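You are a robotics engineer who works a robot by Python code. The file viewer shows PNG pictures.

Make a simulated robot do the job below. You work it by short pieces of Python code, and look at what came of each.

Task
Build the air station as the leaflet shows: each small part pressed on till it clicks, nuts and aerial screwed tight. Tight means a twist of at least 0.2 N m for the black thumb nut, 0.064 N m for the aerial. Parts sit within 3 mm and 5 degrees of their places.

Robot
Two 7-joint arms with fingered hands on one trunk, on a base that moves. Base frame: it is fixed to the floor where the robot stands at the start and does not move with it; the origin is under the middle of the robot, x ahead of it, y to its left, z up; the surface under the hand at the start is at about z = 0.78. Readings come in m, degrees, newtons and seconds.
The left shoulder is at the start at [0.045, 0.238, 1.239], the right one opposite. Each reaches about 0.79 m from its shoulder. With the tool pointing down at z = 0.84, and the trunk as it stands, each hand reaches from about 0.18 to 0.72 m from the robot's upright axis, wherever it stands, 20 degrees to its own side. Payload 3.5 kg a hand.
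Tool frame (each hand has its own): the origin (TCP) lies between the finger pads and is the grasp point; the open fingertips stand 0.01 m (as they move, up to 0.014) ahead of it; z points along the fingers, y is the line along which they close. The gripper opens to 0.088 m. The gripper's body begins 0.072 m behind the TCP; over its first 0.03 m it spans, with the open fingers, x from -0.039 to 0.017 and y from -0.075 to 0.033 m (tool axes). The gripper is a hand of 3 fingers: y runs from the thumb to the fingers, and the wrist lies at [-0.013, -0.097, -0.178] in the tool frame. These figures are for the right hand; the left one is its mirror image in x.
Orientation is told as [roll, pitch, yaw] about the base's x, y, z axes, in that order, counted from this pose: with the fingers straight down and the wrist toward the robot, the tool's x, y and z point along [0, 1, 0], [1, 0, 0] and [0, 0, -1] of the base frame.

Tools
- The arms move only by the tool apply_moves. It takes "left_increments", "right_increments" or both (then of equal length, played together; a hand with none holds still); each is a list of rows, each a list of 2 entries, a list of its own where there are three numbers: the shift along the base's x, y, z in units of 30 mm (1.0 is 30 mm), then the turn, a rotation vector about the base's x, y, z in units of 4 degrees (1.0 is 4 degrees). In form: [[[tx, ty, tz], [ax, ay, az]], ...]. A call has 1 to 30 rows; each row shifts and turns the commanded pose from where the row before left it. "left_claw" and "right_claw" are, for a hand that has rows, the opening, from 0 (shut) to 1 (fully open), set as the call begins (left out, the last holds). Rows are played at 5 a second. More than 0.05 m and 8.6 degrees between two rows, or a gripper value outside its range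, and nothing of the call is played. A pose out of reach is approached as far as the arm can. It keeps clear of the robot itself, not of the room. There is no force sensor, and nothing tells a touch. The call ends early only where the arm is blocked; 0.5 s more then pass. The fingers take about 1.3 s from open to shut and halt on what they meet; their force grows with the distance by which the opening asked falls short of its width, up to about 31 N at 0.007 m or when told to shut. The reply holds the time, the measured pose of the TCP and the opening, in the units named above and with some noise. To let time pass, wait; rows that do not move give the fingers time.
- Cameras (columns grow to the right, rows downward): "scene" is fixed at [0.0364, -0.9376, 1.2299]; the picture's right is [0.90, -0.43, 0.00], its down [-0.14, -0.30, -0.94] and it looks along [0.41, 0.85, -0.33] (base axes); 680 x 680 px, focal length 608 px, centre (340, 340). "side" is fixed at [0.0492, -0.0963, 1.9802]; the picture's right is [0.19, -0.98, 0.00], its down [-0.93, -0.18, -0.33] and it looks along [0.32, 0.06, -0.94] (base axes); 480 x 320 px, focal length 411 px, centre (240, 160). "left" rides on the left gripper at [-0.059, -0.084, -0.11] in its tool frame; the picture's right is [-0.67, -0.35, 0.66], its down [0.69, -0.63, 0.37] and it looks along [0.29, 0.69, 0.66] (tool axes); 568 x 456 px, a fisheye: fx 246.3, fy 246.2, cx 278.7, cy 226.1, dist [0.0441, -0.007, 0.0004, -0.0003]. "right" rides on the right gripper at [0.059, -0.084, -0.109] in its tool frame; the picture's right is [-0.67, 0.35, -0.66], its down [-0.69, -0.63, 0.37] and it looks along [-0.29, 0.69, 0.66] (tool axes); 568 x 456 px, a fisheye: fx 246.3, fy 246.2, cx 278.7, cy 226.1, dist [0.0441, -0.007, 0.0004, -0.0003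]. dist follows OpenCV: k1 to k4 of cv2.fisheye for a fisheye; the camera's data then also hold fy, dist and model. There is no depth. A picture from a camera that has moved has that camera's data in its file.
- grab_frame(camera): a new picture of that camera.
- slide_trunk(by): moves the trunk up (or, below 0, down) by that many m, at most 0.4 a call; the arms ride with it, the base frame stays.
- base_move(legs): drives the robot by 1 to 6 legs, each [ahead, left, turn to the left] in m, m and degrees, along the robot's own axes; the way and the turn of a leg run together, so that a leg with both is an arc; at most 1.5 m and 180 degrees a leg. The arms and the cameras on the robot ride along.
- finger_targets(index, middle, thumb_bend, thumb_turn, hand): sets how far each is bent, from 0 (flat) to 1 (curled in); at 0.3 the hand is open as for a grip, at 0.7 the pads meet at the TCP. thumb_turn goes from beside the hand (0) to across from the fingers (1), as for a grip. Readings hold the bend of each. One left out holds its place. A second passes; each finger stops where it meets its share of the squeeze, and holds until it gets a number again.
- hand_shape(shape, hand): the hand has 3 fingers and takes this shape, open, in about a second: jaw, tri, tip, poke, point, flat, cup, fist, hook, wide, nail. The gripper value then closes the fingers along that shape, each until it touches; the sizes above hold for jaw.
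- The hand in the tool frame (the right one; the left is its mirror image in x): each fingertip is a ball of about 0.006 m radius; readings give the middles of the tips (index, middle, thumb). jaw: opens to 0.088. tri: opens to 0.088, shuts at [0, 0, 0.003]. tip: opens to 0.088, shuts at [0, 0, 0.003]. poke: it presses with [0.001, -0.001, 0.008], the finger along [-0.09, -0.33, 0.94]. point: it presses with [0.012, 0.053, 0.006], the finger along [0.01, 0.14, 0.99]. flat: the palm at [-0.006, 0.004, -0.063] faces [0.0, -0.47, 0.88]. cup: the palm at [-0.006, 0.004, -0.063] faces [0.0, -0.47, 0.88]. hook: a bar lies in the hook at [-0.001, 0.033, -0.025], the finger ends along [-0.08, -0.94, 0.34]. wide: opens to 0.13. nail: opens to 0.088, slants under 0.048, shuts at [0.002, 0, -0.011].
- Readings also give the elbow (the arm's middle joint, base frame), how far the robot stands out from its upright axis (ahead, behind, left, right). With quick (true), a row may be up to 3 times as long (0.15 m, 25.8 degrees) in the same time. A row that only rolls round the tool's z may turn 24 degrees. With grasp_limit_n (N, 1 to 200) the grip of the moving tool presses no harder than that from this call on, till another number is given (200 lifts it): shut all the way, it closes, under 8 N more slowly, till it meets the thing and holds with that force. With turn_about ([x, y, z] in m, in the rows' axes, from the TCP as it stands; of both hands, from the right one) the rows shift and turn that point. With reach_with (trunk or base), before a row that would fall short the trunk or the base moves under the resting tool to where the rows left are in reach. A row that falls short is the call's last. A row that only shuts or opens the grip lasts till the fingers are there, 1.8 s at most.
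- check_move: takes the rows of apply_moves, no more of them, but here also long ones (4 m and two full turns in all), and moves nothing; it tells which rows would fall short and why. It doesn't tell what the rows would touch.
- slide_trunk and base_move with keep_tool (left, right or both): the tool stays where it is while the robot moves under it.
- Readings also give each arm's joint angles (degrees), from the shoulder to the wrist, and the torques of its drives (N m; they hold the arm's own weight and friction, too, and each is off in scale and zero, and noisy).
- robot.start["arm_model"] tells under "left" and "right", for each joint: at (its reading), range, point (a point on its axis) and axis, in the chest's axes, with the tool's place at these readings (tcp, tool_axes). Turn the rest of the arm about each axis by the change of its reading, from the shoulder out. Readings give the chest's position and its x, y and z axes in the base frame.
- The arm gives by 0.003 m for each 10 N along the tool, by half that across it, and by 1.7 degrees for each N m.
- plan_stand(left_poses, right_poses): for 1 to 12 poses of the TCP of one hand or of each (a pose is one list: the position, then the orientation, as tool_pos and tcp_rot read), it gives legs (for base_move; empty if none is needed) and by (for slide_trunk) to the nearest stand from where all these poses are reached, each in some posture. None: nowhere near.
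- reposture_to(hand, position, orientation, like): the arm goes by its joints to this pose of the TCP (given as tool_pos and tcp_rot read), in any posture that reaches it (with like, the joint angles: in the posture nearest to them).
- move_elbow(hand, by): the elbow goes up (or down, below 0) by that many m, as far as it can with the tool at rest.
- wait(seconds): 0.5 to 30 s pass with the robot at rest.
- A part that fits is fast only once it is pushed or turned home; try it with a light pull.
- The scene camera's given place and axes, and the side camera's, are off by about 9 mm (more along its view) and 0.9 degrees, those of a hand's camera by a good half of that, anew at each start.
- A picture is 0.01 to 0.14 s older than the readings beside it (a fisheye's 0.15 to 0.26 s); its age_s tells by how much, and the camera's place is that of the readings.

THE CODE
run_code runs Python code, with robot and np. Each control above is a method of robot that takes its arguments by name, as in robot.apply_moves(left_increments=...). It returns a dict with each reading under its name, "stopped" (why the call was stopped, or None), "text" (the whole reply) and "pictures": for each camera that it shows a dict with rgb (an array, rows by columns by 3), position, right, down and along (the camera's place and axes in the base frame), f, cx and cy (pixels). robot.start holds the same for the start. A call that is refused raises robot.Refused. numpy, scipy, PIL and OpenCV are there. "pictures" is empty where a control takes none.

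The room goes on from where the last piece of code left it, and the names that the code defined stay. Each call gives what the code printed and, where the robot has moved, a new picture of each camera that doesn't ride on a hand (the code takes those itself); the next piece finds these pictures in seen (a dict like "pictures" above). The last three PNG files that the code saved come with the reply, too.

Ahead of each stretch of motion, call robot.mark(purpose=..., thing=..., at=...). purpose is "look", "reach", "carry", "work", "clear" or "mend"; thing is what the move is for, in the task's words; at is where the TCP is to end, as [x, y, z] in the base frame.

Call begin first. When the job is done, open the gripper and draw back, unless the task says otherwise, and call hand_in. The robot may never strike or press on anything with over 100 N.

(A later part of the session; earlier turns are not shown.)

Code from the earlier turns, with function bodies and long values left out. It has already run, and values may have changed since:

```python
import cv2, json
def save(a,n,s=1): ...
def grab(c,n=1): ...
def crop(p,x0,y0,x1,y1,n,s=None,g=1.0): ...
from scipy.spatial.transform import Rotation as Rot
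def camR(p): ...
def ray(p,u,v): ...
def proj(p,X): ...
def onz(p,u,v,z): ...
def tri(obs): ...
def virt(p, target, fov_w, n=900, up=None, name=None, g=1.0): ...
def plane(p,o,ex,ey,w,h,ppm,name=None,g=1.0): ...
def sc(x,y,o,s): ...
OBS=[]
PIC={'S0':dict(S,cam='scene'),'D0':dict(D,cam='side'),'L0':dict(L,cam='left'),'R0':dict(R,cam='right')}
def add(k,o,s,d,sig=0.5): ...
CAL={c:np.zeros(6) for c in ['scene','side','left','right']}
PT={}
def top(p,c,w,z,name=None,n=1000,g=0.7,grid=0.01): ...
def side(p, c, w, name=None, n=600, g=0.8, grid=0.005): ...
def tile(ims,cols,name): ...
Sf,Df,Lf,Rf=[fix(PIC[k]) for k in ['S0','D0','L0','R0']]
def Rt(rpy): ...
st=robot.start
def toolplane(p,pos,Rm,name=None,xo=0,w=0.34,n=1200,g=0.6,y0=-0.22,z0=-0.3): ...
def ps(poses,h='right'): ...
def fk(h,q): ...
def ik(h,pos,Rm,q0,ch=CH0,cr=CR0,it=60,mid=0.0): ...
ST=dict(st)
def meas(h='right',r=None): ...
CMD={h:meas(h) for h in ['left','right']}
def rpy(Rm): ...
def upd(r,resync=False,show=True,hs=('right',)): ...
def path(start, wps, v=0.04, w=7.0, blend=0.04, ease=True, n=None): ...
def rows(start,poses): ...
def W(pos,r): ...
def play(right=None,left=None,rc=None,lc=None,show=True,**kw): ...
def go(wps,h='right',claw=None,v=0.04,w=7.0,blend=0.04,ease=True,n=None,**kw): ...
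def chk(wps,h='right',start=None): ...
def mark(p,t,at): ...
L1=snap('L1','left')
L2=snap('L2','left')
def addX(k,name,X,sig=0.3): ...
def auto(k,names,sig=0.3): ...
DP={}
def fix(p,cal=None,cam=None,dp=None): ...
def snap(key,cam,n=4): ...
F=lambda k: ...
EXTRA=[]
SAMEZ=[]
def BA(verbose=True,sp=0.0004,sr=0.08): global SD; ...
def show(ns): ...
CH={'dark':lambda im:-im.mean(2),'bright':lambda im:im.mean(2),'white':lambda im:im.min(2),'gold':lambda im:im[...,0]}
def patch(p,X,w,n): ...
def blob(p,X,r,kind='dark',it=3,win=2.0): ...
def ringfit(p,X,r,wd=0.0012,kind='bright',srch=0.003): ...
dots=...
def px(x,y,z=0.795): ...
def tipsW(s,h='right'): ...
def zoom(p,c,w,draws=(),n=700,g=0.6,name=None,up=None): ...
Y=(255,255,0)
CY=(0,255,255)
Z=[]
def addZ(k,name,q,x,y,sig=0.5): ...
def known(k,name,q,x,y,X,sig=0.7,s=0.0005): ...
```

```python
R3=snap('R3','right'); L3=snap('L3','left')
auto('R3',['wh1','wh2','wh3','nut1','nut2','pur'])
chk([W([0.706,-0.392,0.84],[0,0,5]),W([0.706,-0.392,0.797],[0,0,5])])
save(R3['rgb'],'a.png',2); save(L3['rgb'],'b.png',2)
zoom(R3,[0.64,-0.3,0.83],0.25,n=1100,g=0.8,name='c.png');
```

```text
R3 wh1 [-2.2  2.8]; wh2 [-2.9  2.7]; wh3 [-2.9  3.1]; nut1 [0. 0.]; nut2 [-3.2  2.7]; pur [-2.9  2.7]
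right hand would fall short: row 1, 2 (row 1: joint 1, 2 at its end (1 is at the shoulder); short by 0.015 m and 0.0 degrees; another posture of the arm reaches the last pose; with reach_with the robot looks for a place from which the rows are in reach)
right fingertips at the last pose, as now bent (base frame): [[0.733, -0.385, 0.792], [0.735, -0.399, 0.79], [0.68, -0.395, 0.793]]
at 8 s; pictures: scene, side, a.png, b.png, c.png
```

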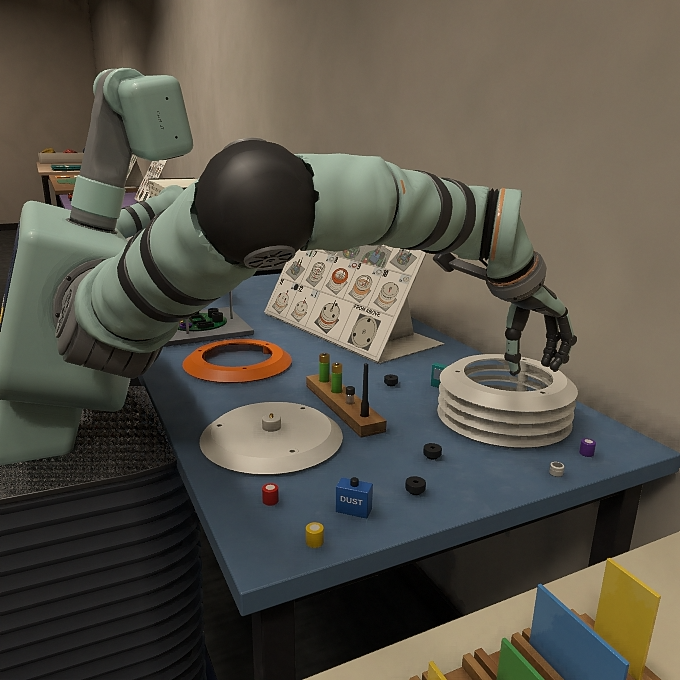

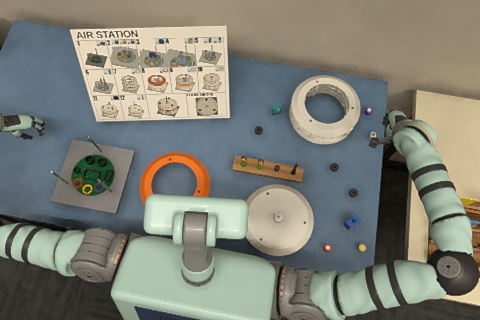

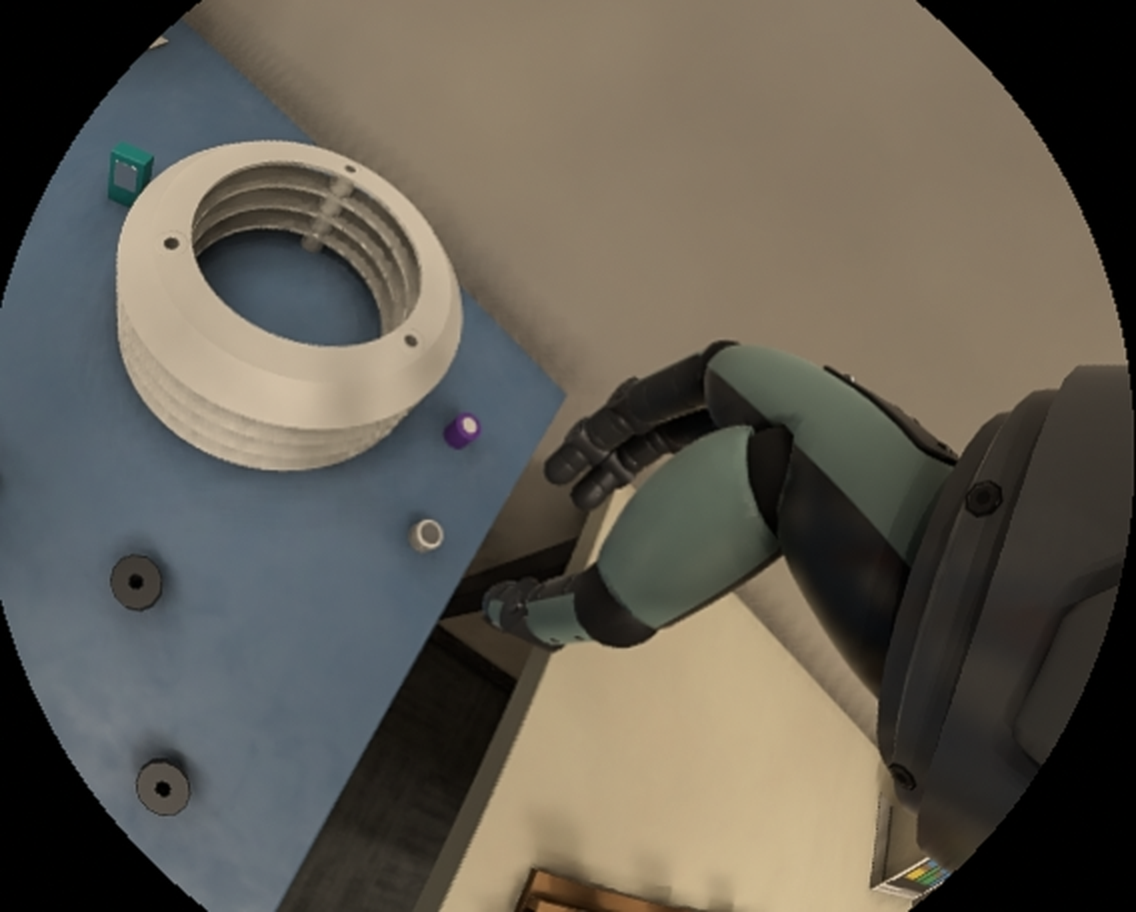

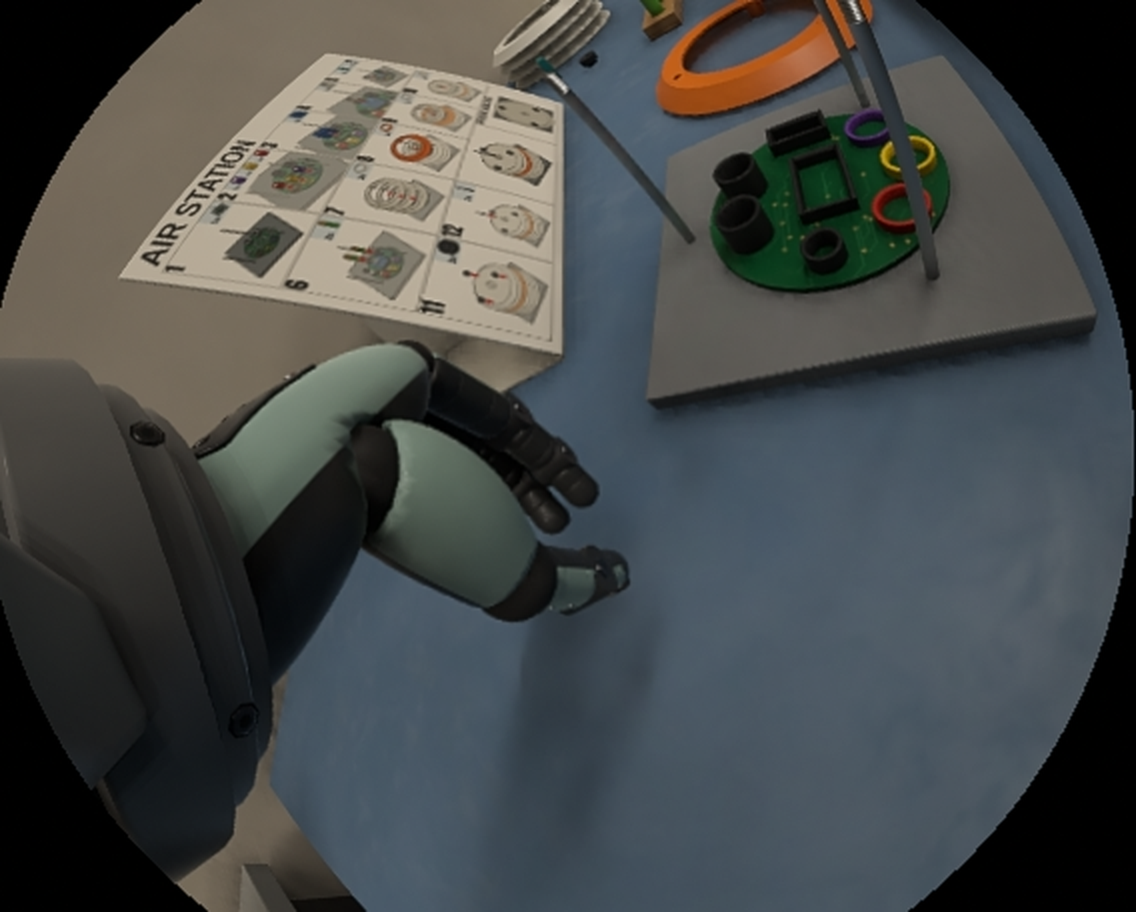

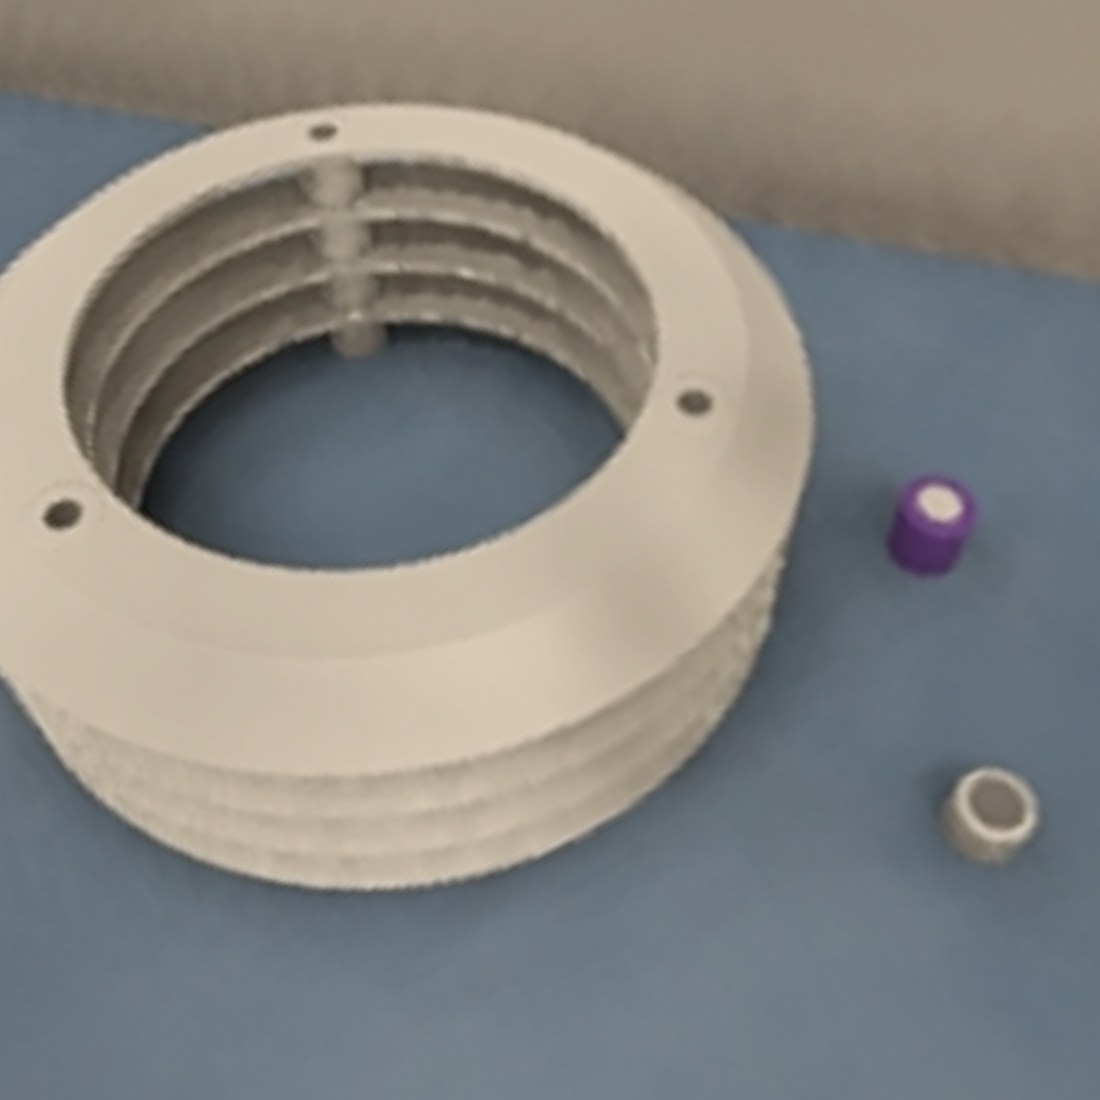

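```python
def dotchk(k,ids=range(10),addit=True,off=(0,0,0)):
    p=F(k); out=[]
    for i in ids:
        n='d%d'%i; X=blob(p,PT[n]+off,0.001,'gold'); out.append((X-PT[n])[:2]*1000)
        if addit: addX(k,n,X,0.3)
    print(k,np.round(out,1).tolist())
a=top(L3,[0.335,0.4],0.15,0.797,n=800)
r=upd(robot.move_elbow(hand='right',by=-0.15),hs=('right','left'))
R4=snap('R4','right'); L4=snap('L4','left')
auto('R4',['wh1','wh2','wh3','nut2','nut3','pur'])
tile([a,top(L4,[0.335,0.4],0.15,0.797,n=800)],2,'a.png')
for k in ['R3','R4','L3','L4']:
    p=PIC[k]; h=p['cam']; t,Rm=meas(h,p['st']); print(k,Rm.T@(p['position']-t),Rm.T@p['along'],p['age_s'])
show(['d%d'%i for i in range(10)])
chk([W([0.706,-0.392,0.84],[0,0,5]),W([0.706,-0.392,0.797],[0,0,5])]);
```

```text
t9.5 right [ 0.5682 -0.4049  0.9435] [-0.1  0.1 -0.5] err mm [ 0.7 -1.4 -1.5] w 0.0399 q [-45, 118, 69, 97, 111, -64, 46] el [0.19, -0.5, 1.12]
t9.5 left [0.4088 0.5809 0.8518] [ -0.3  -0.2 -49.9] err mm [ 0.8 -1.2 -1.1] w 0.0173 q [-4, 80, 40, 78, 147, -110, -30] el [0.1, 0.54, 0.97]
R4 wh1 [0.9 2.4]; wh2 [0.4 1.7]; wh3 [-0.5  1.8]; nut2 [-0.2  1.1]; nut3 [0.2 1. ]; pur [0.7 1.5]
R3 [ 0.0591 -0.0834 -0.1096] [-0.2875  0.6921  0.6621] 0.211
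R4 [ 0.0595 -0.0843 -0.1089] [-0.2859  0.696   0.6588] 0.184
L3 [-0.0598 -0.0826 -0.1105] [0.2874 0.694  0.6601] 0.18
L4 [-0.0594 -0.0833 -0.1096] [0.2866 0.6939 0.6606] 0.186
d0 [0.3731 0.358  0.797 ] [1.1 0.8 1. ]
d1 [0.3631 0.4    0.797 ] [1.  0.7 1. ]
d2 [0.3576 0.4029 0.797 ] [1.  0.7 1. ]
d3 [0.3556 0.3947 0.797 ] [1.  0.7 1. ]
d4 [0.3614 0.4351 0.797 ] [1.  0.7 1. ]
d5 [0.3578 0.4274 0.797 ] [1.  0.7 1. ]
d6 [0.3261 0.4342 0.797 ] [1.1 0.7 1. ]
d7 [0.3246 0.449  0.797 ] [1.1 0.7 1. ]
d8 [0.3146 0.3984 0.797 ] [1.1 0.8 1. ]
d9 [0.3349 0.4068 0.797 ] [1.1 0.8 1. ]
right hand would fall short: row 1, 2 (row 1: joint 1, 2 at its end (1 is at the shoulder); short by 0.015 m and 0.0 degrees; another posture of the arm reaches the last pose; with reach_with the robot looks for a place from which the rows are in reach)
right fingertips at the last pose, as now bent (base frame): [[0.733, -0.385, 0.792], [0.735, -0.399, 0.79], [0.68, -0.395, 0.793]]
at 9 s; pictures: scene, side, a.png
```

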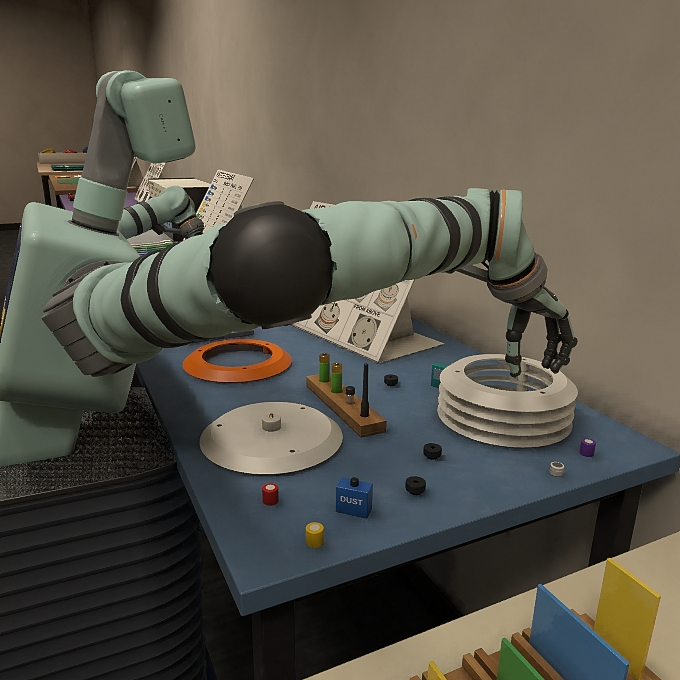

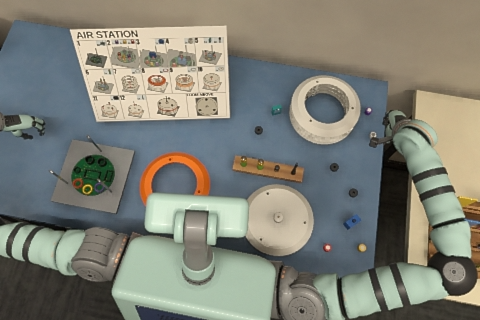

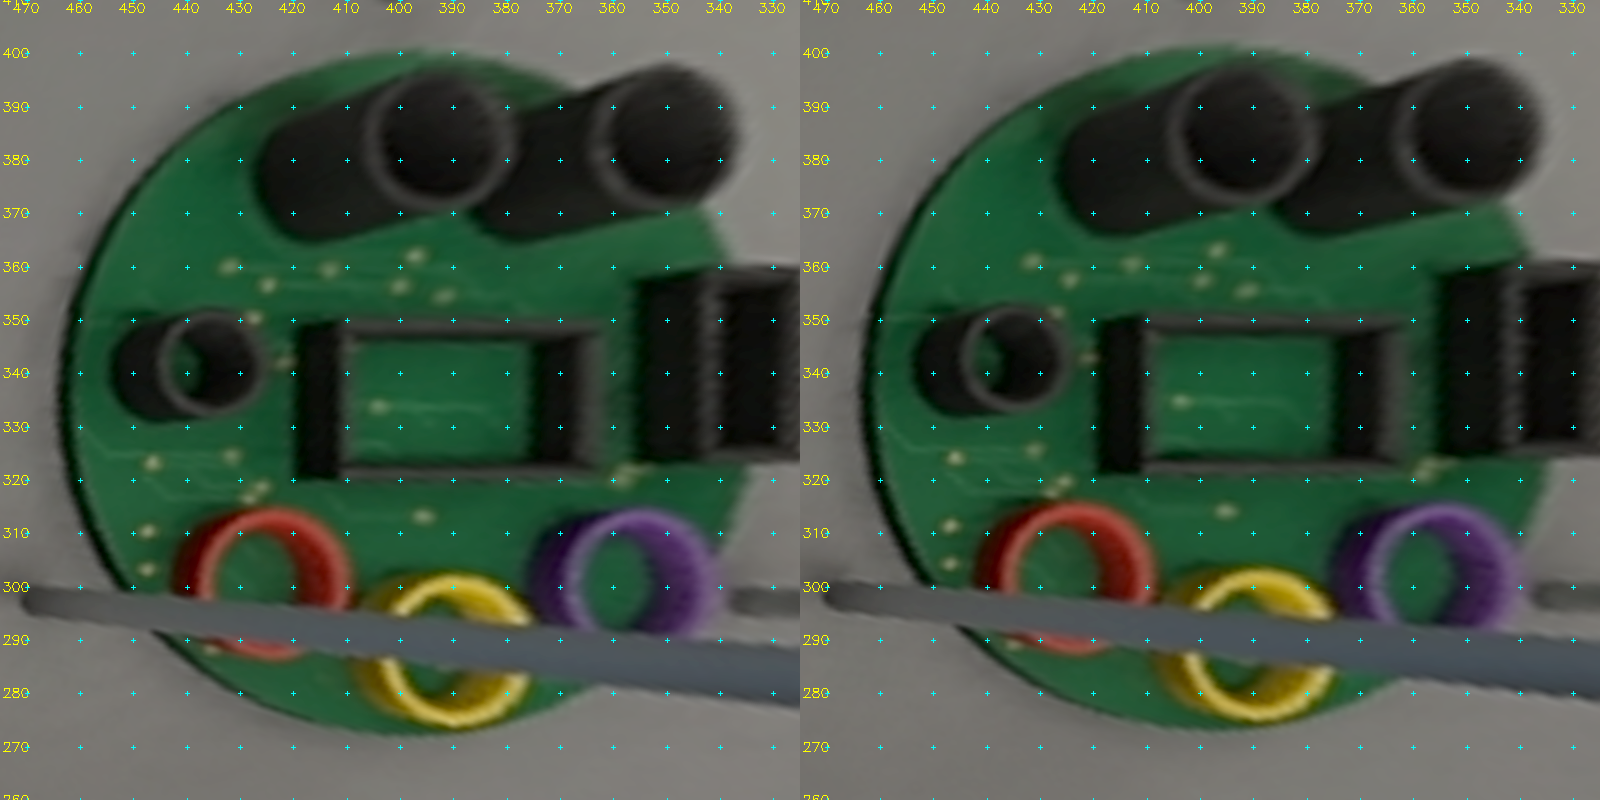

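```python
import time
def chest(s=None):
    s=s or ST; return np.array(s['chest position']),np.array(s['chest axes']).T
def fkW(h,q,c=None):
    ch,cr=c or chest(); p,Rc,pts,axs=fk(h,q); return ch+cr@p,cr@Rc,ch+pts@cr.T
print(fkW('right',ST['right_joint angles'])[0],ST['right_tool_pos'],chest())
qn=np.array(ST['right_joint angles'])
for seed in [[80,45,-45,55,70,-70,40],[60,45,-20,55,90,-90,40],[90,65,-60,55,90,-60,40]]:
    q,e,el=ik('right',[0.68,-0.41,0.91],Rt([0,0,5]),seed,*chest()); print(q.round(),e,el)
    for s in np.linspace(0,1,9):
        p,Rm,pts=fkW('right',qn+(q-qn)*s); print('   ',p.round(3),rpy(Rm).round(),pts[3].round(2))
```

```text
[ 0.5677 -0.4042  0.9447] [0.5682, -0.4049, 0.9435] (array([0.0685, 0.0001, 1.0147]), array([[ 0.9485,  0.    ,  0.3169],
       [-0.0002,  1.    ,  0.0005],
       [-0.3169, -0.0005,  0.9485]]))
[ 75.  74. -32.  74.  99. -85.  35.] 2.0725258942154845e-06 [ 0.3137 -0.4735  1.0018]
    [ 0.568 -0.404  0.945] [-0. -0. -0.] [ 0.2  -0.5   1.12]
    [ 0.56  -0.469  0.969] [-2. -4. -7.] [ 0.17 -0.51  1.11]
    [ 0.55  -0.521  0.975] [ -1.  -6. -12.] [ 0.15 -0.52  1.09]
    [ 0.545 -0.554  0.963] [  1.  -6. -15.] [ 0.15 -0.53  1.06]
    [ 0.553 -0.565  0.939] [  3.  -5. -16.] [ 0.16 -0.54  1.03]
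    [ 0.574 -0.552  0.914] [  5.  -3. -14.] [ 0.19 -0.53  1.01]
    [ 0.607 -0.518  0.896] [ 6. -1. -9.] [ 0.23 -0.52  0.99]
    [ 0.644 -0.469  0.894] [ 4. -0. -3.] [ 0.27 -0.5   0.99]
    [ 0.68 -0.41  0.91] [-0. -0.  5.] [ 0.31 -0.47  1.  ]
[ 69.  64. -13.  74.  91. -99.  36.] 1.5006359780700242e-06 [ 0.3287 -0.455   0.9593]
    [ 0.568 -0.404  0.945] [-0. -0. -0.] [ 0.2  -0.5   1.12]
    [ 0.557 -0.478  0.977] [-3. -5. -7.] [ 0.17 -0.52  1.11]
    [ 0.541 -0.537  0.987] [ -2.  -7. -13.] [ 0.15 -0.53  1.08]
    [ 0.531 -0.576  0.975] [ -0.  -7. -17.] [ 0.14 -0.54  1.05]
    [ 0.536 -0.591  0.948] [  2.  -6. -18.] [ 0.15 -0.54  1.01]
    [ 0.558 -0.579  0.917] [  4.  -4. -16.] [ 0.18 -0.53  0.98]
    [ 0.595 -0.541  0.896] [  5.  -2. -11.] [ 0.23 -0.52  0.96]
    [ 0.639 -0.482  0.892] [ 4. -1. -4.] [ 0.28 -0.49  0.95]
    [ 0.68 -0.41  0.91] [-0. -0.  5.] [ 0.33 -0.46  0.96]
[ 87.  81. -57.  75. 106. -72.  32.] 6.709155492883463e-05 [ 0.3042 -0.4788  1.0468]
    [ 0.568 -0.404  0.945] [-0. -0. -0.] [ 0.2  -0.5   1.12]
    [ 0.562 -0.463  0.961] [-1. -3. -6.] [ 0.17 -0.51  1.11]
    [ 0.556 -0.509  0.962] [  0.  -4. -11.] [ 0.16 -0.52  1.1 ]
    [ 0.555 -0.536  0.948] [  3.  -4. -14.] [ 0.16 -0.53  1.07]
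    [ 0.565 -0.543  0.926] [  5.  -3. -14.] [ 0.17 -0.53  1.05]
    [ 0.587 -0.528  0.903] [  7.  -2. -12.] [ 0.2  -0.53  1.03]
    [ 0.617 -0.496  0.89 ] [ 7. -1. -7.] [ 0.23 -0.52  1.02]
    [ 0.65  -0.453  0.891] [ 5. -0. -1.] [ 0.27 -0.5   1.03]
    [ 0.68 -0.41  0.91] [-0. -0.  5.] [ 0.3  -0.48  1.05]
at 9 s; pictures: none, as the robot has not moved
```

```python
mark('reach','purple gas sensor',[0.706,-0.392,0.797])
r=upd(robot.reposture_to(hand='right',position=[0.685,-0.405,0.90],orientation=[0,0,5],like=[75,72,-32,72,98,-85,35]))
CMD['right']=W([0.685,-0.405,0.90],[0,0,5])
def snap(key,cam,n=3,settle=0.4):
    time.sleep(settle)
    ps=[robot.grab_frame(camera=cam)['pictures'][cam] for i in range(n)]
    p=dict(ps[-1]); p['rgb']=np.mean([q['rgb'].astype(float) for q in ps],0).round().astype(np.uint8)
    p['sd']=np.std([q['position'] for q in ps],0)
    for k in ['position','right','down','along']: p[k]=np.mean([q[k] for q in ps],0)
    p['cam']=cam; p['st']=dict(ST); p['key']=key; PIC[key]=p; DP.pop(key,None); OBS[:]=[o for o in OBS if o[0]!=key]; return fix(p)
OBS[:]=[o for o in OBS if o[0]!='R3']
R5=snap('R5','right'); print(R5['sd'])
auto('R5',['wh1','wh2','wh3','pur'])
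chk([W([0.706,-0.392,0.84],[0,0,5]),W([0.706,-0.392,0.797],[0,0,5])])
save(R5['rgb'],'a.png',2)
for k in ['R5']:
    p=PIC[k]; h=p['cam']; t,Rm=meas(h,p['st']); print(k,Rm.T@(p['position']-t),Rm.T@p['along'],p['age_s'])
```

```text
t13.5 right [ 0.6863 -0.4048  0.8985] [-0.1 -0.1  5.1] err mm [118.8  -1.3 -46.5] w 0.0404 q [74, 72, -32, 74, 97, -84, 35] el [0.31, -0.47, 1.0]
[0. 0. 0.]
R5 wh1 [-1.8  0.3]; wh2 [-1.9  0.6]; wh3 [0. 0.]; pur [-2.1  0.4]
every row is in reach
right fingertips at the last pose, as now bent (base frame): [[0.731, -0.385, 0.794], [0.734, -0.399, 0.793], [0.679, -0.394, 0.795]]
R5 [ 0.0578 -0.0865 -0.1112] [-0.286   0.6947  0.6601] 0.182
at 13 s; pictures: scene, side, a.png
```

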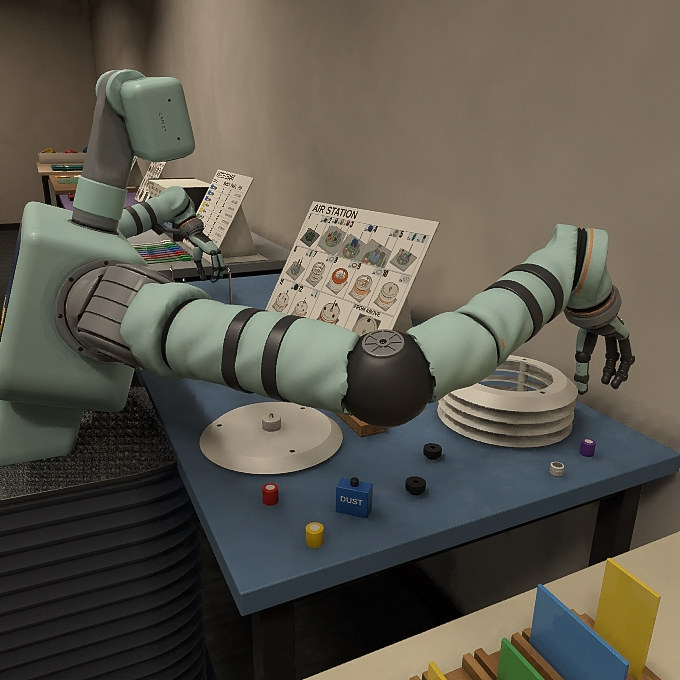

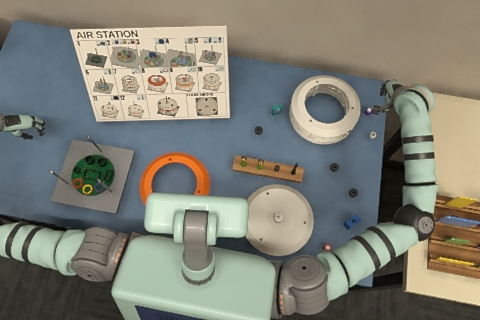

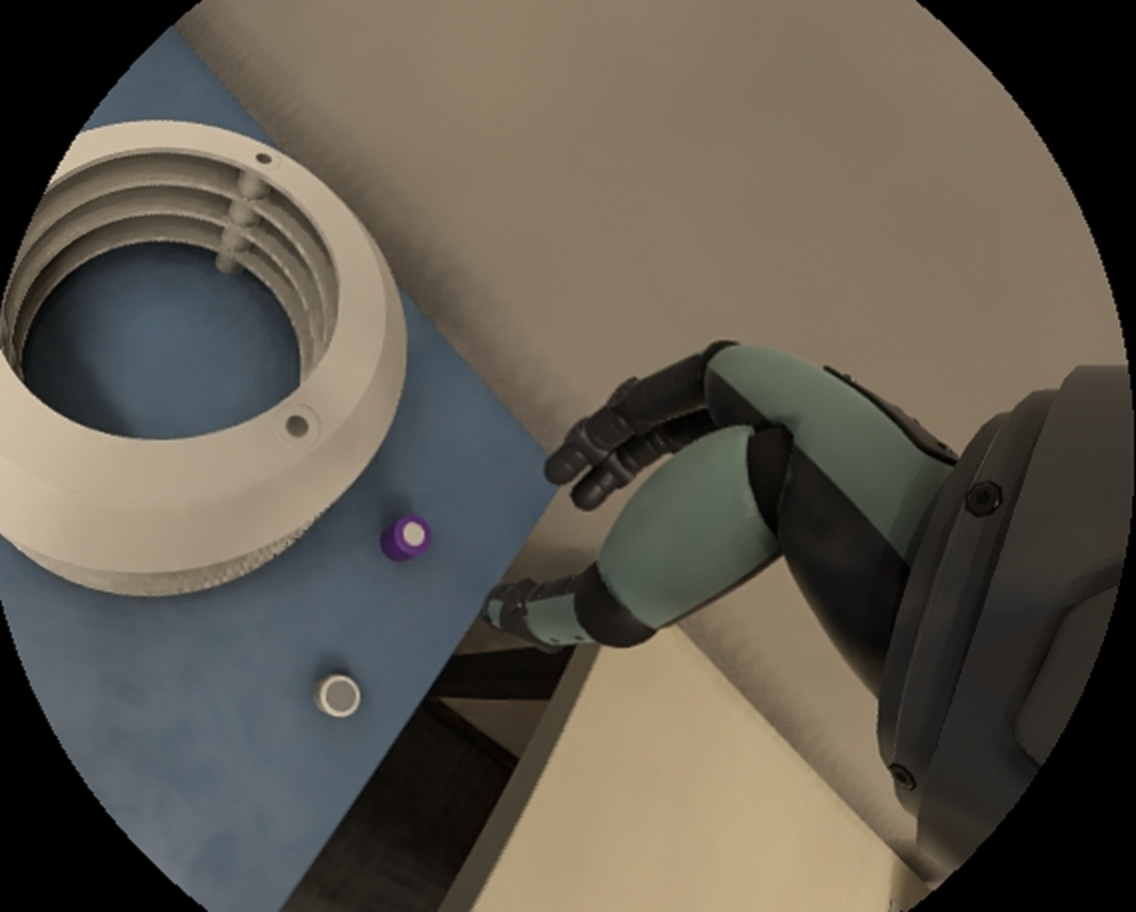

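```python
for i in range(4):
    r=upd(robot.wait(seconds=0.5),show=False); p=snap('T%d'%i,'right',n=1,settle=0)
    t,Rm=meas(); X=blob(p,PT['pur'],0.006,'white',win=1.6)
    print(ST['time'],t,ST['right_tcp_rot'],Rm.T@(PIC['T%d'%i]['position']-t),(X-PT['pur'])*1000,proj(p,X),ST['left_tool_pos'],ST['robot x, y, heading'],ST['chest position'],ST['right_joint torques'],ST['right_joint angles'])
print(proj(R5,blob(R5,PT['pur'],0.006,'white',win=1.6)))
```

```text
14.0 [ 0.6863 -0.4048  0.8984] [-0.1, -0.1, 5.1] [ 0.0578 -0.0865 -0.1113] [-1.6468  0.3123  0.    ] [206.757  266.3178] [0.4101, 0.5811, 0.8506] [0.0001, -0.0024, 0.2] [0.0694, 0.0008, 1.0181] [11.86, 6.17, 4.19, 1.1, 0.01, 0.41, -0.02] [73.9, 72.3, -31.8, 74.4, 97.2, -84.5, 34.8]
14.5 [ 0.6863 -0.4048  0.8984] [-0.1, -0.1, 5.1] [ 0.0578 -0.0865 -0.1113] [-1.6506  0.3044  0.    ] [206.7561 266.3236] [0.4101, 0.5811, 0.8506] [0.0001, -0.0024, 0.2] [0.0694, 0.0008, 1.0181] [11.22, 6.35, 3.83, 0.72, -0.04, 0.4, 0.0] [73.9, 72.3, -31.8, 74.4, 97.2, -84.5, 34.8]
15.0 [ 0.6863 -0.4048  0.8984] [-0.1, -0.1, 5.1] [ 0.0578 -0.0865 -0.1113] [-1.6427  0.311   0.    ] [206.756  266.3134] [0.4101, 0.5811, 0.8506] [0.0001, -0.0024, 0.2] [0.0694, 0.0008, 1.0181] [11.15, 6.11, 3.87, 1.2, -0.06, 0.4, -0.01] [73.9, 72.3, -31.8, 74.4, 97.2, -84.5, 34.8]
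15.5 [ 0.6863 -0.4048  0.8984] [-0.1, -0.1, 5.1] [ 0.0578 -0.0865 -0.1113] [-1.6511  0.32    0.    ] [206.7533 266.3136] [0.4101, 0.5811, 0.8506] [0.0001, -0.0024, 0.2] [0.0694, 0.0008, 1.0181] [11.14, 6.28, 4.06, 1.01, -0.04, 0.43, 0.05] [73.9, 72.3, -31.8, 74.4, 97.2, -84.5, 34.8]
[206.431  266.5956]
at 16 s; pictures: scene, side
```

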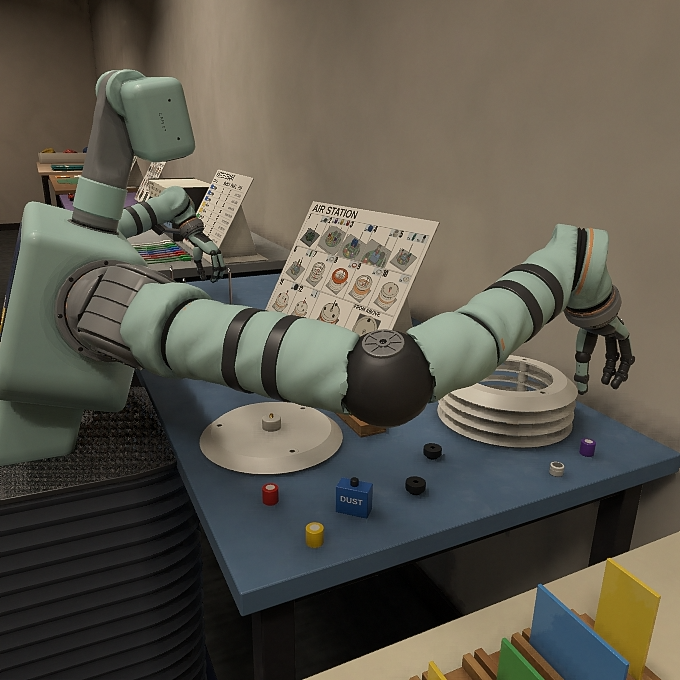

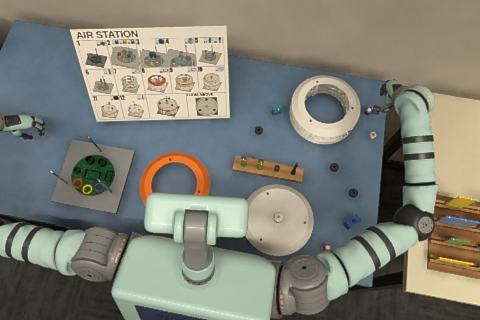

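```python
MOUNT={}
for h in ['left','right']:
    ks=[k for k in PIC if PIC[k]['cam']==h and k[0]!='T']
    for k in ks: PIC[k].setdefault('st',st)
    ps=[meas(h,PIC[k]['st'])[1].T@(PIC[k]['position']-meas(h,PIC[k]['st'])[0]) for k in ks]
    Rs=Rot.from_matrix([meas(h,PIC[k]['st'])[1].T@camR(PIC[k]) for k in ks]).mean().as_matrix()
    MOUNT[h]=(np.mean(ps,0),Rs); print(h,np.round(ps,4).tolist(),MOUNT[h][0])
MOUNT['right']=(np.array([0.059,-0.084,-0.1097]),MOUNT['right'][1]); MOUNT['left']=(np.array([-0.059,-0.084,-0.1097]),MOUNT['left'][1])
def blend(p):
    if p['cam'] not in MOUNT or 'raw' in p: return
    p['raw']=(p['position'].copy(),camR(p)); t,Rm=meas(p['cam'],p['st']); m,Mr=MOUNT[p['cam']]
    p['alt']=(t+Rm@m,Rm@Mr)
    p['position']=(p['raw'][0]+p['alt'][0])/2; M=Rot.from_matrix([p['raw'][1],p['alt'][1]]).mean().as_matrix(); p['right'],p['down'],p['along']=M.T
for k in PIC: blend(PIC[k])
def snap(key,cam,n=3):
    ps=[robot.grab_frame(camera=cam)['pictures'][cam] for i in range(n)]
    p=dict(ps[-1]); p['rgb']=np.mean([q['rgb'].astype(float) for q in ps],0).round().astype(np.uint8)
    p['cam']=cam; p['st']=dict(ST); p['key']=key; p['cmd']=CMD.get(cam); blend(p); PIC[key]=p; DP.pop(key,None); OBS[:]=[o for o in OBS if o[0]!=key]; return fix(p)
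def tool(p):
    # tool pose belonging to a (fixed) hand picture
    h=p['cam']; m,Mr=MOUNT[h]; c=CAL[h]; M=camR(p)@Rot.from_rotvec(c[3:]).as_matrix().T; pos=p['position']-M@c[:3]; Rm=M@Mr.T
    return pos-Rm@m,Rm
OBS[:]=[o for o in OBS if o[0]!='R5']
auto('T3',['wh1','wh2','pur'])
BA(sp=0.0006); show(['pur','cap','wh1','wh2'])
Rg=Rt([0,0,5]); GO=np.array([-0.0018,0.0007,0])
tg=PT['pur']-Rg@GO; 
go([W([tg[0],tg[1],0.85],Rg),W([tg[0],tg[1],0.822],Rg)],v=0.025)
R6=snap('R6','right'); X=blob(R6,PT['pur'],0.006,'white',win=1.5); t,Rm=tool(R6); print(X,t,Rm.T@(X-t))
zoom(R6,X,0.09,[('circ',X,0.01,Y),('circ',X-[0,0,0.02],0.01,Y)]+[('ball',t+Rm@np.array(f),0.005,CY) for f in ST['right_fingertips']],n=900,name='a.png');
```

```text
left [[-0.0589, -0.0846, -0.1087], [-0.0602, -0.0825, -0.1081], [-0.0578, -0.0849, -0.1082], [-0.0598, -0.0826, -0.1105], [-0.0594, -0.0833, -0.1096]] [-0.0592 -0.0836 -0.109 ]
right [[0.0586, -0.0838, -0.111], [0.059, -0.0853, -0.111], [0.0599, -0.0839, -0.1102], [0.0591, -0.0834, -0.1096], [0.0595, -0.0843, -0.1089], [0.0578, -0.0865, -0.1112]] [ 0.059  -0.0845 -0.1103]
T3 wh1 [-1.   0.4]; wh2 [-0.9  1.1]; pur [-1.  1.]
scene [ 2.9  4.9 15.9] [-0.17  0.6  -0.65] sd [0.9 1.1 1.2]
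side [ 2.5 -3.2 13.2] [ 0.27  0.18 -0.06] sd [3.6 3.7 1.7]
left [-4.   2.8 -1.6] [ 0.03 -0.21 -0.34] sd [0.6 0.6 1.6]
right [ 0.5  2.6 -2.4] [-0.25 -0.14  0.48] sd [0.5 0.5 0.8]
D0 rms 0.24   []
L0 rms 0.21 [ 0.1 -0.1 -0.1] [-0.02 -0.   -0.05] []
L1 rms 0.23 [-0.2 -0.   0.4] [ 0.03 -0.05  0.03] []
L2 rms 0.25 [-0.1  0.3 -0.3] [-0.01  0.03 -0.01] [('pl2', [-1.0, -0.0])]
R0 rms 0.23 [ 0.1  0.  -0.3] [-0.03  0.01  0.01] []
R1 rms 0.08 [-0.  -0.3 -0.1] [ 0.03 -0.01  0.04] []
R2 rms 0.13 [-0.2  0.1 -0.1] [ 0.02 -0.02  0.01] []
R4 rms 0.08 [-0.2  0.4  0.5] [-0.06 -0.   -0.03] []
S0 rms 0.26   []
S2 rms 0.2   []
T3 rms 0.07 [ 0.3 -0.1 -0. ] [ 0.02  0.01 -0.  ] []
pur [ 0.7061 -0.3912  0.8007] [0.8 0.6 0.7]
cap [ 0.6262 -0.4131  0.7937] [1.3 1.  1.2]
wh1 [ 0.7414 -0.2112  0.8562] [0.9 0.7 0.7]
wh2 [ 0.6717 -0.327   0.8562] [0.7 0.5 0.7]
t17.7 right [ 0.7038 -0.39    0.8223] [-0.1 -0.1  5.1] err mm [-1.4 -0.5  0.3] w 0.0404 q [69, 66, -34, 71, 88, -75, 32] el [0.33, -0.46, 0.96]
[ 0.7056 -0.3916  0.8007] [ 0.7038 -0.3898  0.8225] [-0.0019  0.0015  0.0218]
at 18 s; pictures: scene, side, a.png
```

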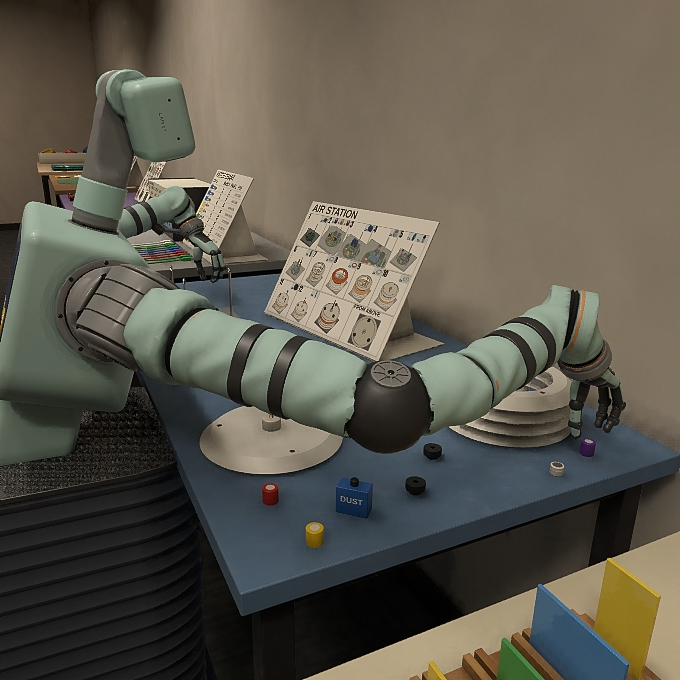

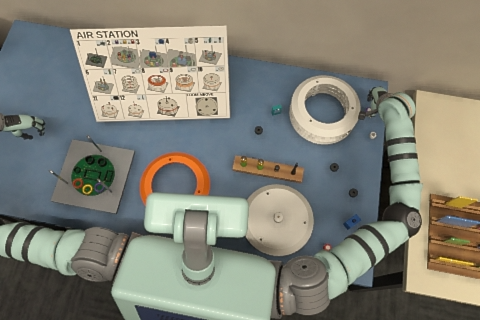

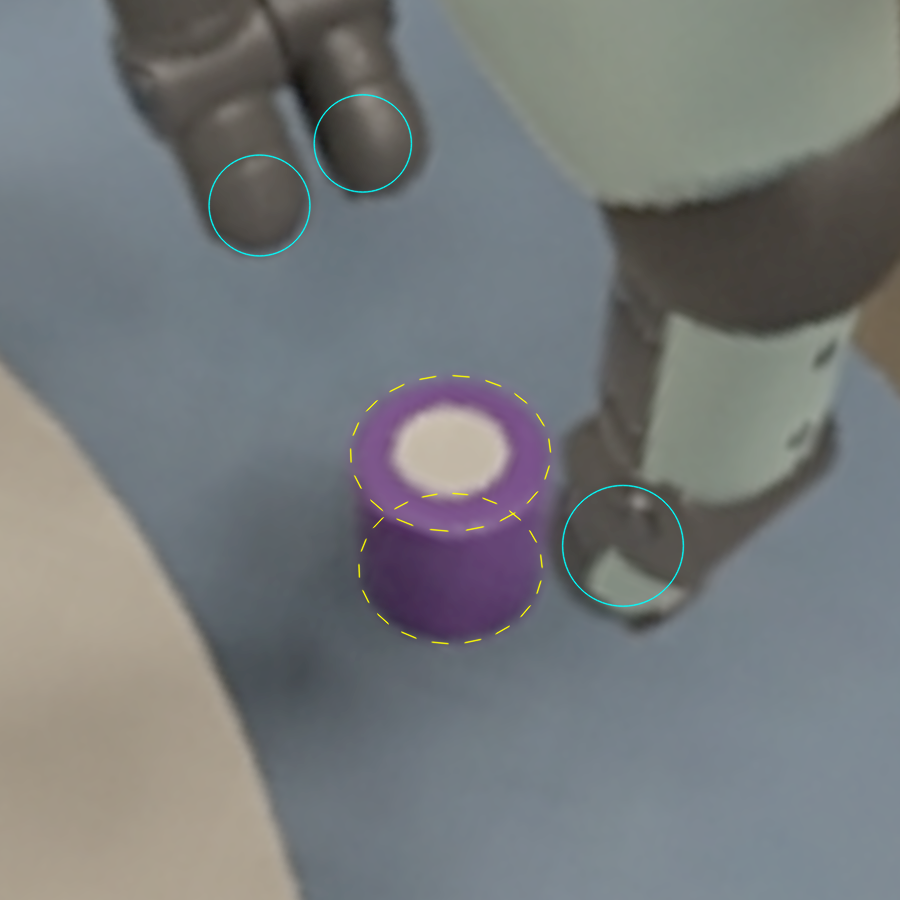

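```python
def shift(d,h='right',dR=None): 
    return (CMD[h][0]+np.array(d,float), CMD[h][1] if dR is None else Rot.from_rotvec(np.radians(dR)).as_matrix()@CMD[h][1])
def grip(c,h='right',n=1,**kw):
    return play(**{h:[CMD[h]]*n,('rc' if h=='right' else 'lc'):c},**kw)
addX('R6','pur',X)
go([shift([0.0007,0,-0.0243])],v=0.012)
grip(0.0)
print(ST['right_fingertips'],ST['right_bend'])
R7=snap('R7','right'); X=blob(R7,PT['pur'],0.006,'white',win=1.5); t,Rm=tool(R7); print(X,t,Rm.T@(X-t))
zoom(R7,X,0.07,[('circ',X,0.01,Y),('circ',X-[0,0,0.02],0.01,Y)]+[('ball',t+Rm@np.array(f),0.005,CY) for f in ST['right_fingertips']],n=900,name='a.png')
Sx=snap('Sx','scene'); zoom(Sx,X,0.09,name='b.png');
```

```text
t18.7 right [ 0.7046 -0.3903  0.7983] [-0.1 -0.1  5.1] err mm [-1.3 -0.8  0.6] w 0.0404 q [67, 64, -34, 70, 86, -72, 30] el [0.32, -0.46, 0.95]
t20.4 right [ 0.7047 -0.3902  0.7988] [-0.1 -0.1  5.1] err mm [-1.2 -0.7  1.1] w 0.0119 q [67, 64, -34, 70, 86, -72, 30] el [0.32, -0.45, 0.95]
[[0.0054, 0.0105, 0.0026], [-0.0094, 0.0104, 0.0031], [0.0002, -0.0166, 0.003]] [0.66, 0.66, 0.62, 1.0]
[ 0.7033 -0.3915  0.8007] [ 0.7054 -0.3896  0.799 ] [-0.0017 -0.0022 -0.0017]
at 20 s; pictures: scene, side, a.png, b.png
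```

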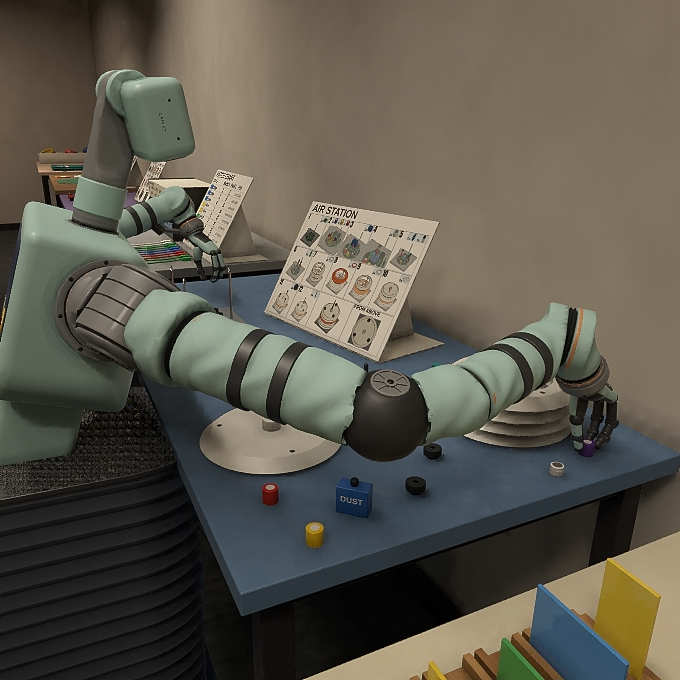

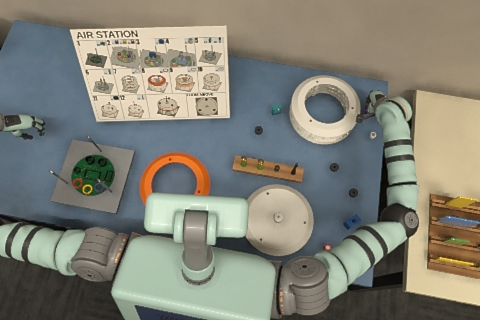

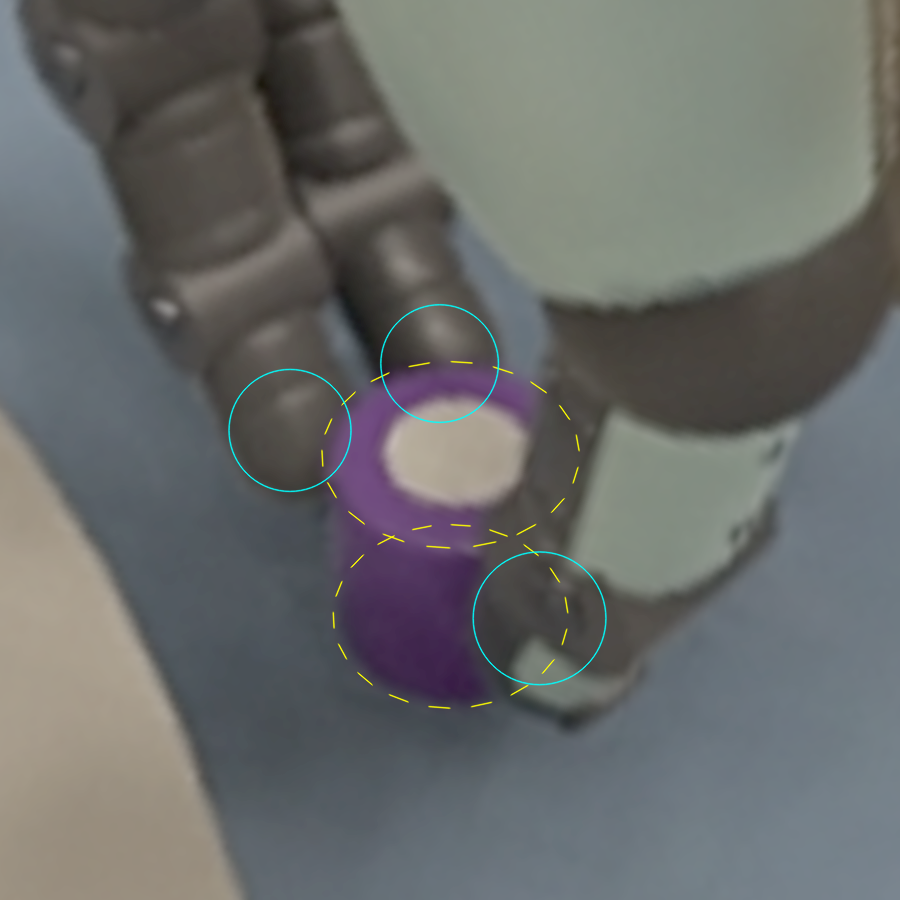

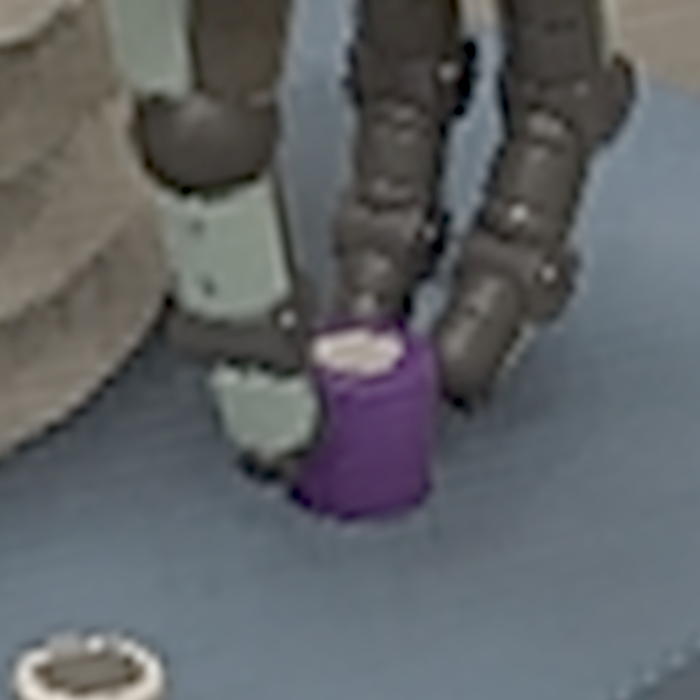

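```python
places=[([0.302,0.367,0.815],0),([0.29,0.4,0.815],15),([0.302,0.433,0.815],0),([0.335,0.4,0.83],0),([0.341,0.351,0.83],90),([0.341,0.449,0.83],45),([0.377,0.381,0.85],90),([0.377,0.419,0.85],50)]
print(ps([list(p)+[0,0,y] for p,y in places]))
for bx,by in [(-0.03,0.225),(-0.08,0.225),(-0.08,0.3)]:
    o=np.array([bx,by,0]); print('---',bx,by)
    wp=[W([0.66,-0.39,0.93],[0,0,5]),W([0.45,-0.1,0.98],[0,0,5]),W(np.array([0.302,0.367,0.96])-o,[0,0,0])]+[W(np.array(p)-o,[0,0,y]) for p,y in places]
    chk(wp)
```

```text
Traceback (most recent call last):
  File "code23", line 3, in <module>
    print(ps([list(p)+[0,0,y] for p,y in places]))
          ~~^^^^^^^^^^^^^^^^^^^^^^^^^^^^^^^^^^^^^
TypeError: 'list' object is not callable
at 20 s; pictures: none, as the robot has not moved
```

```python
def stand(poses,h='right'):
    try: return robot.plan_stand(**{h+'_poses':[[float(v) for v in p] for p in poses]})['text']
    except Exception as e: return 'ERR '+str(e)
print(stand([list(p)+[0,0,y] for p,y in places]))
for bx,by in [(-0.03,0.225),(-0.08,0.225),(-0.08,0.3)]:
    o=np.array([bx,by,0]); print('---',bx,by)
    wp=[W([0.66,-0.39,0.93],[0,0,5]),W([0.45,-0.1,0.98],[0,0,5]),W(np.array([0.302,0.367,0.96])-o,[0,0,0])]+[W(np.array(p)-o,[0,0,y]) for p,y in places]
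    chk(wp)
```

```text
legs: [[-0.075, 0.225, 0.0]]
by: 0.0
--- -0.03 0.225
right hand would fall short: row 4, 5, 6, 7, 8, 9 (row 4: the arm would meet the robot's body; short by 0.083 m and 0.0 degrees; another posture of the arm reaches the last pose; with reach_with the robot looks for a place from which the rows are in reach)
right fingertips at the last pose, as now bent (base frame): [[0.41, 0.205, 0.847], [0.42, 0.196, 0.847], [0.397, 0.182, 0.847]]
--- -0.08 0.225
every row is in reach
right fingertips at the last pose, as now bent (base frame): [[0.46, 0.205, 0.847], [0.47, 0.196, 0.847], [0.447, 0.182, 0.847]]
--- -0.08 0.3
every row is in reach
right fingertips at the last pose, as now bent (base frame): [[0.46, 0.13, 0.847], [0.47, 0.121, 0.847], [0.447, 0.107, 0.847]]
at 20 s; pictures: scene, side
```

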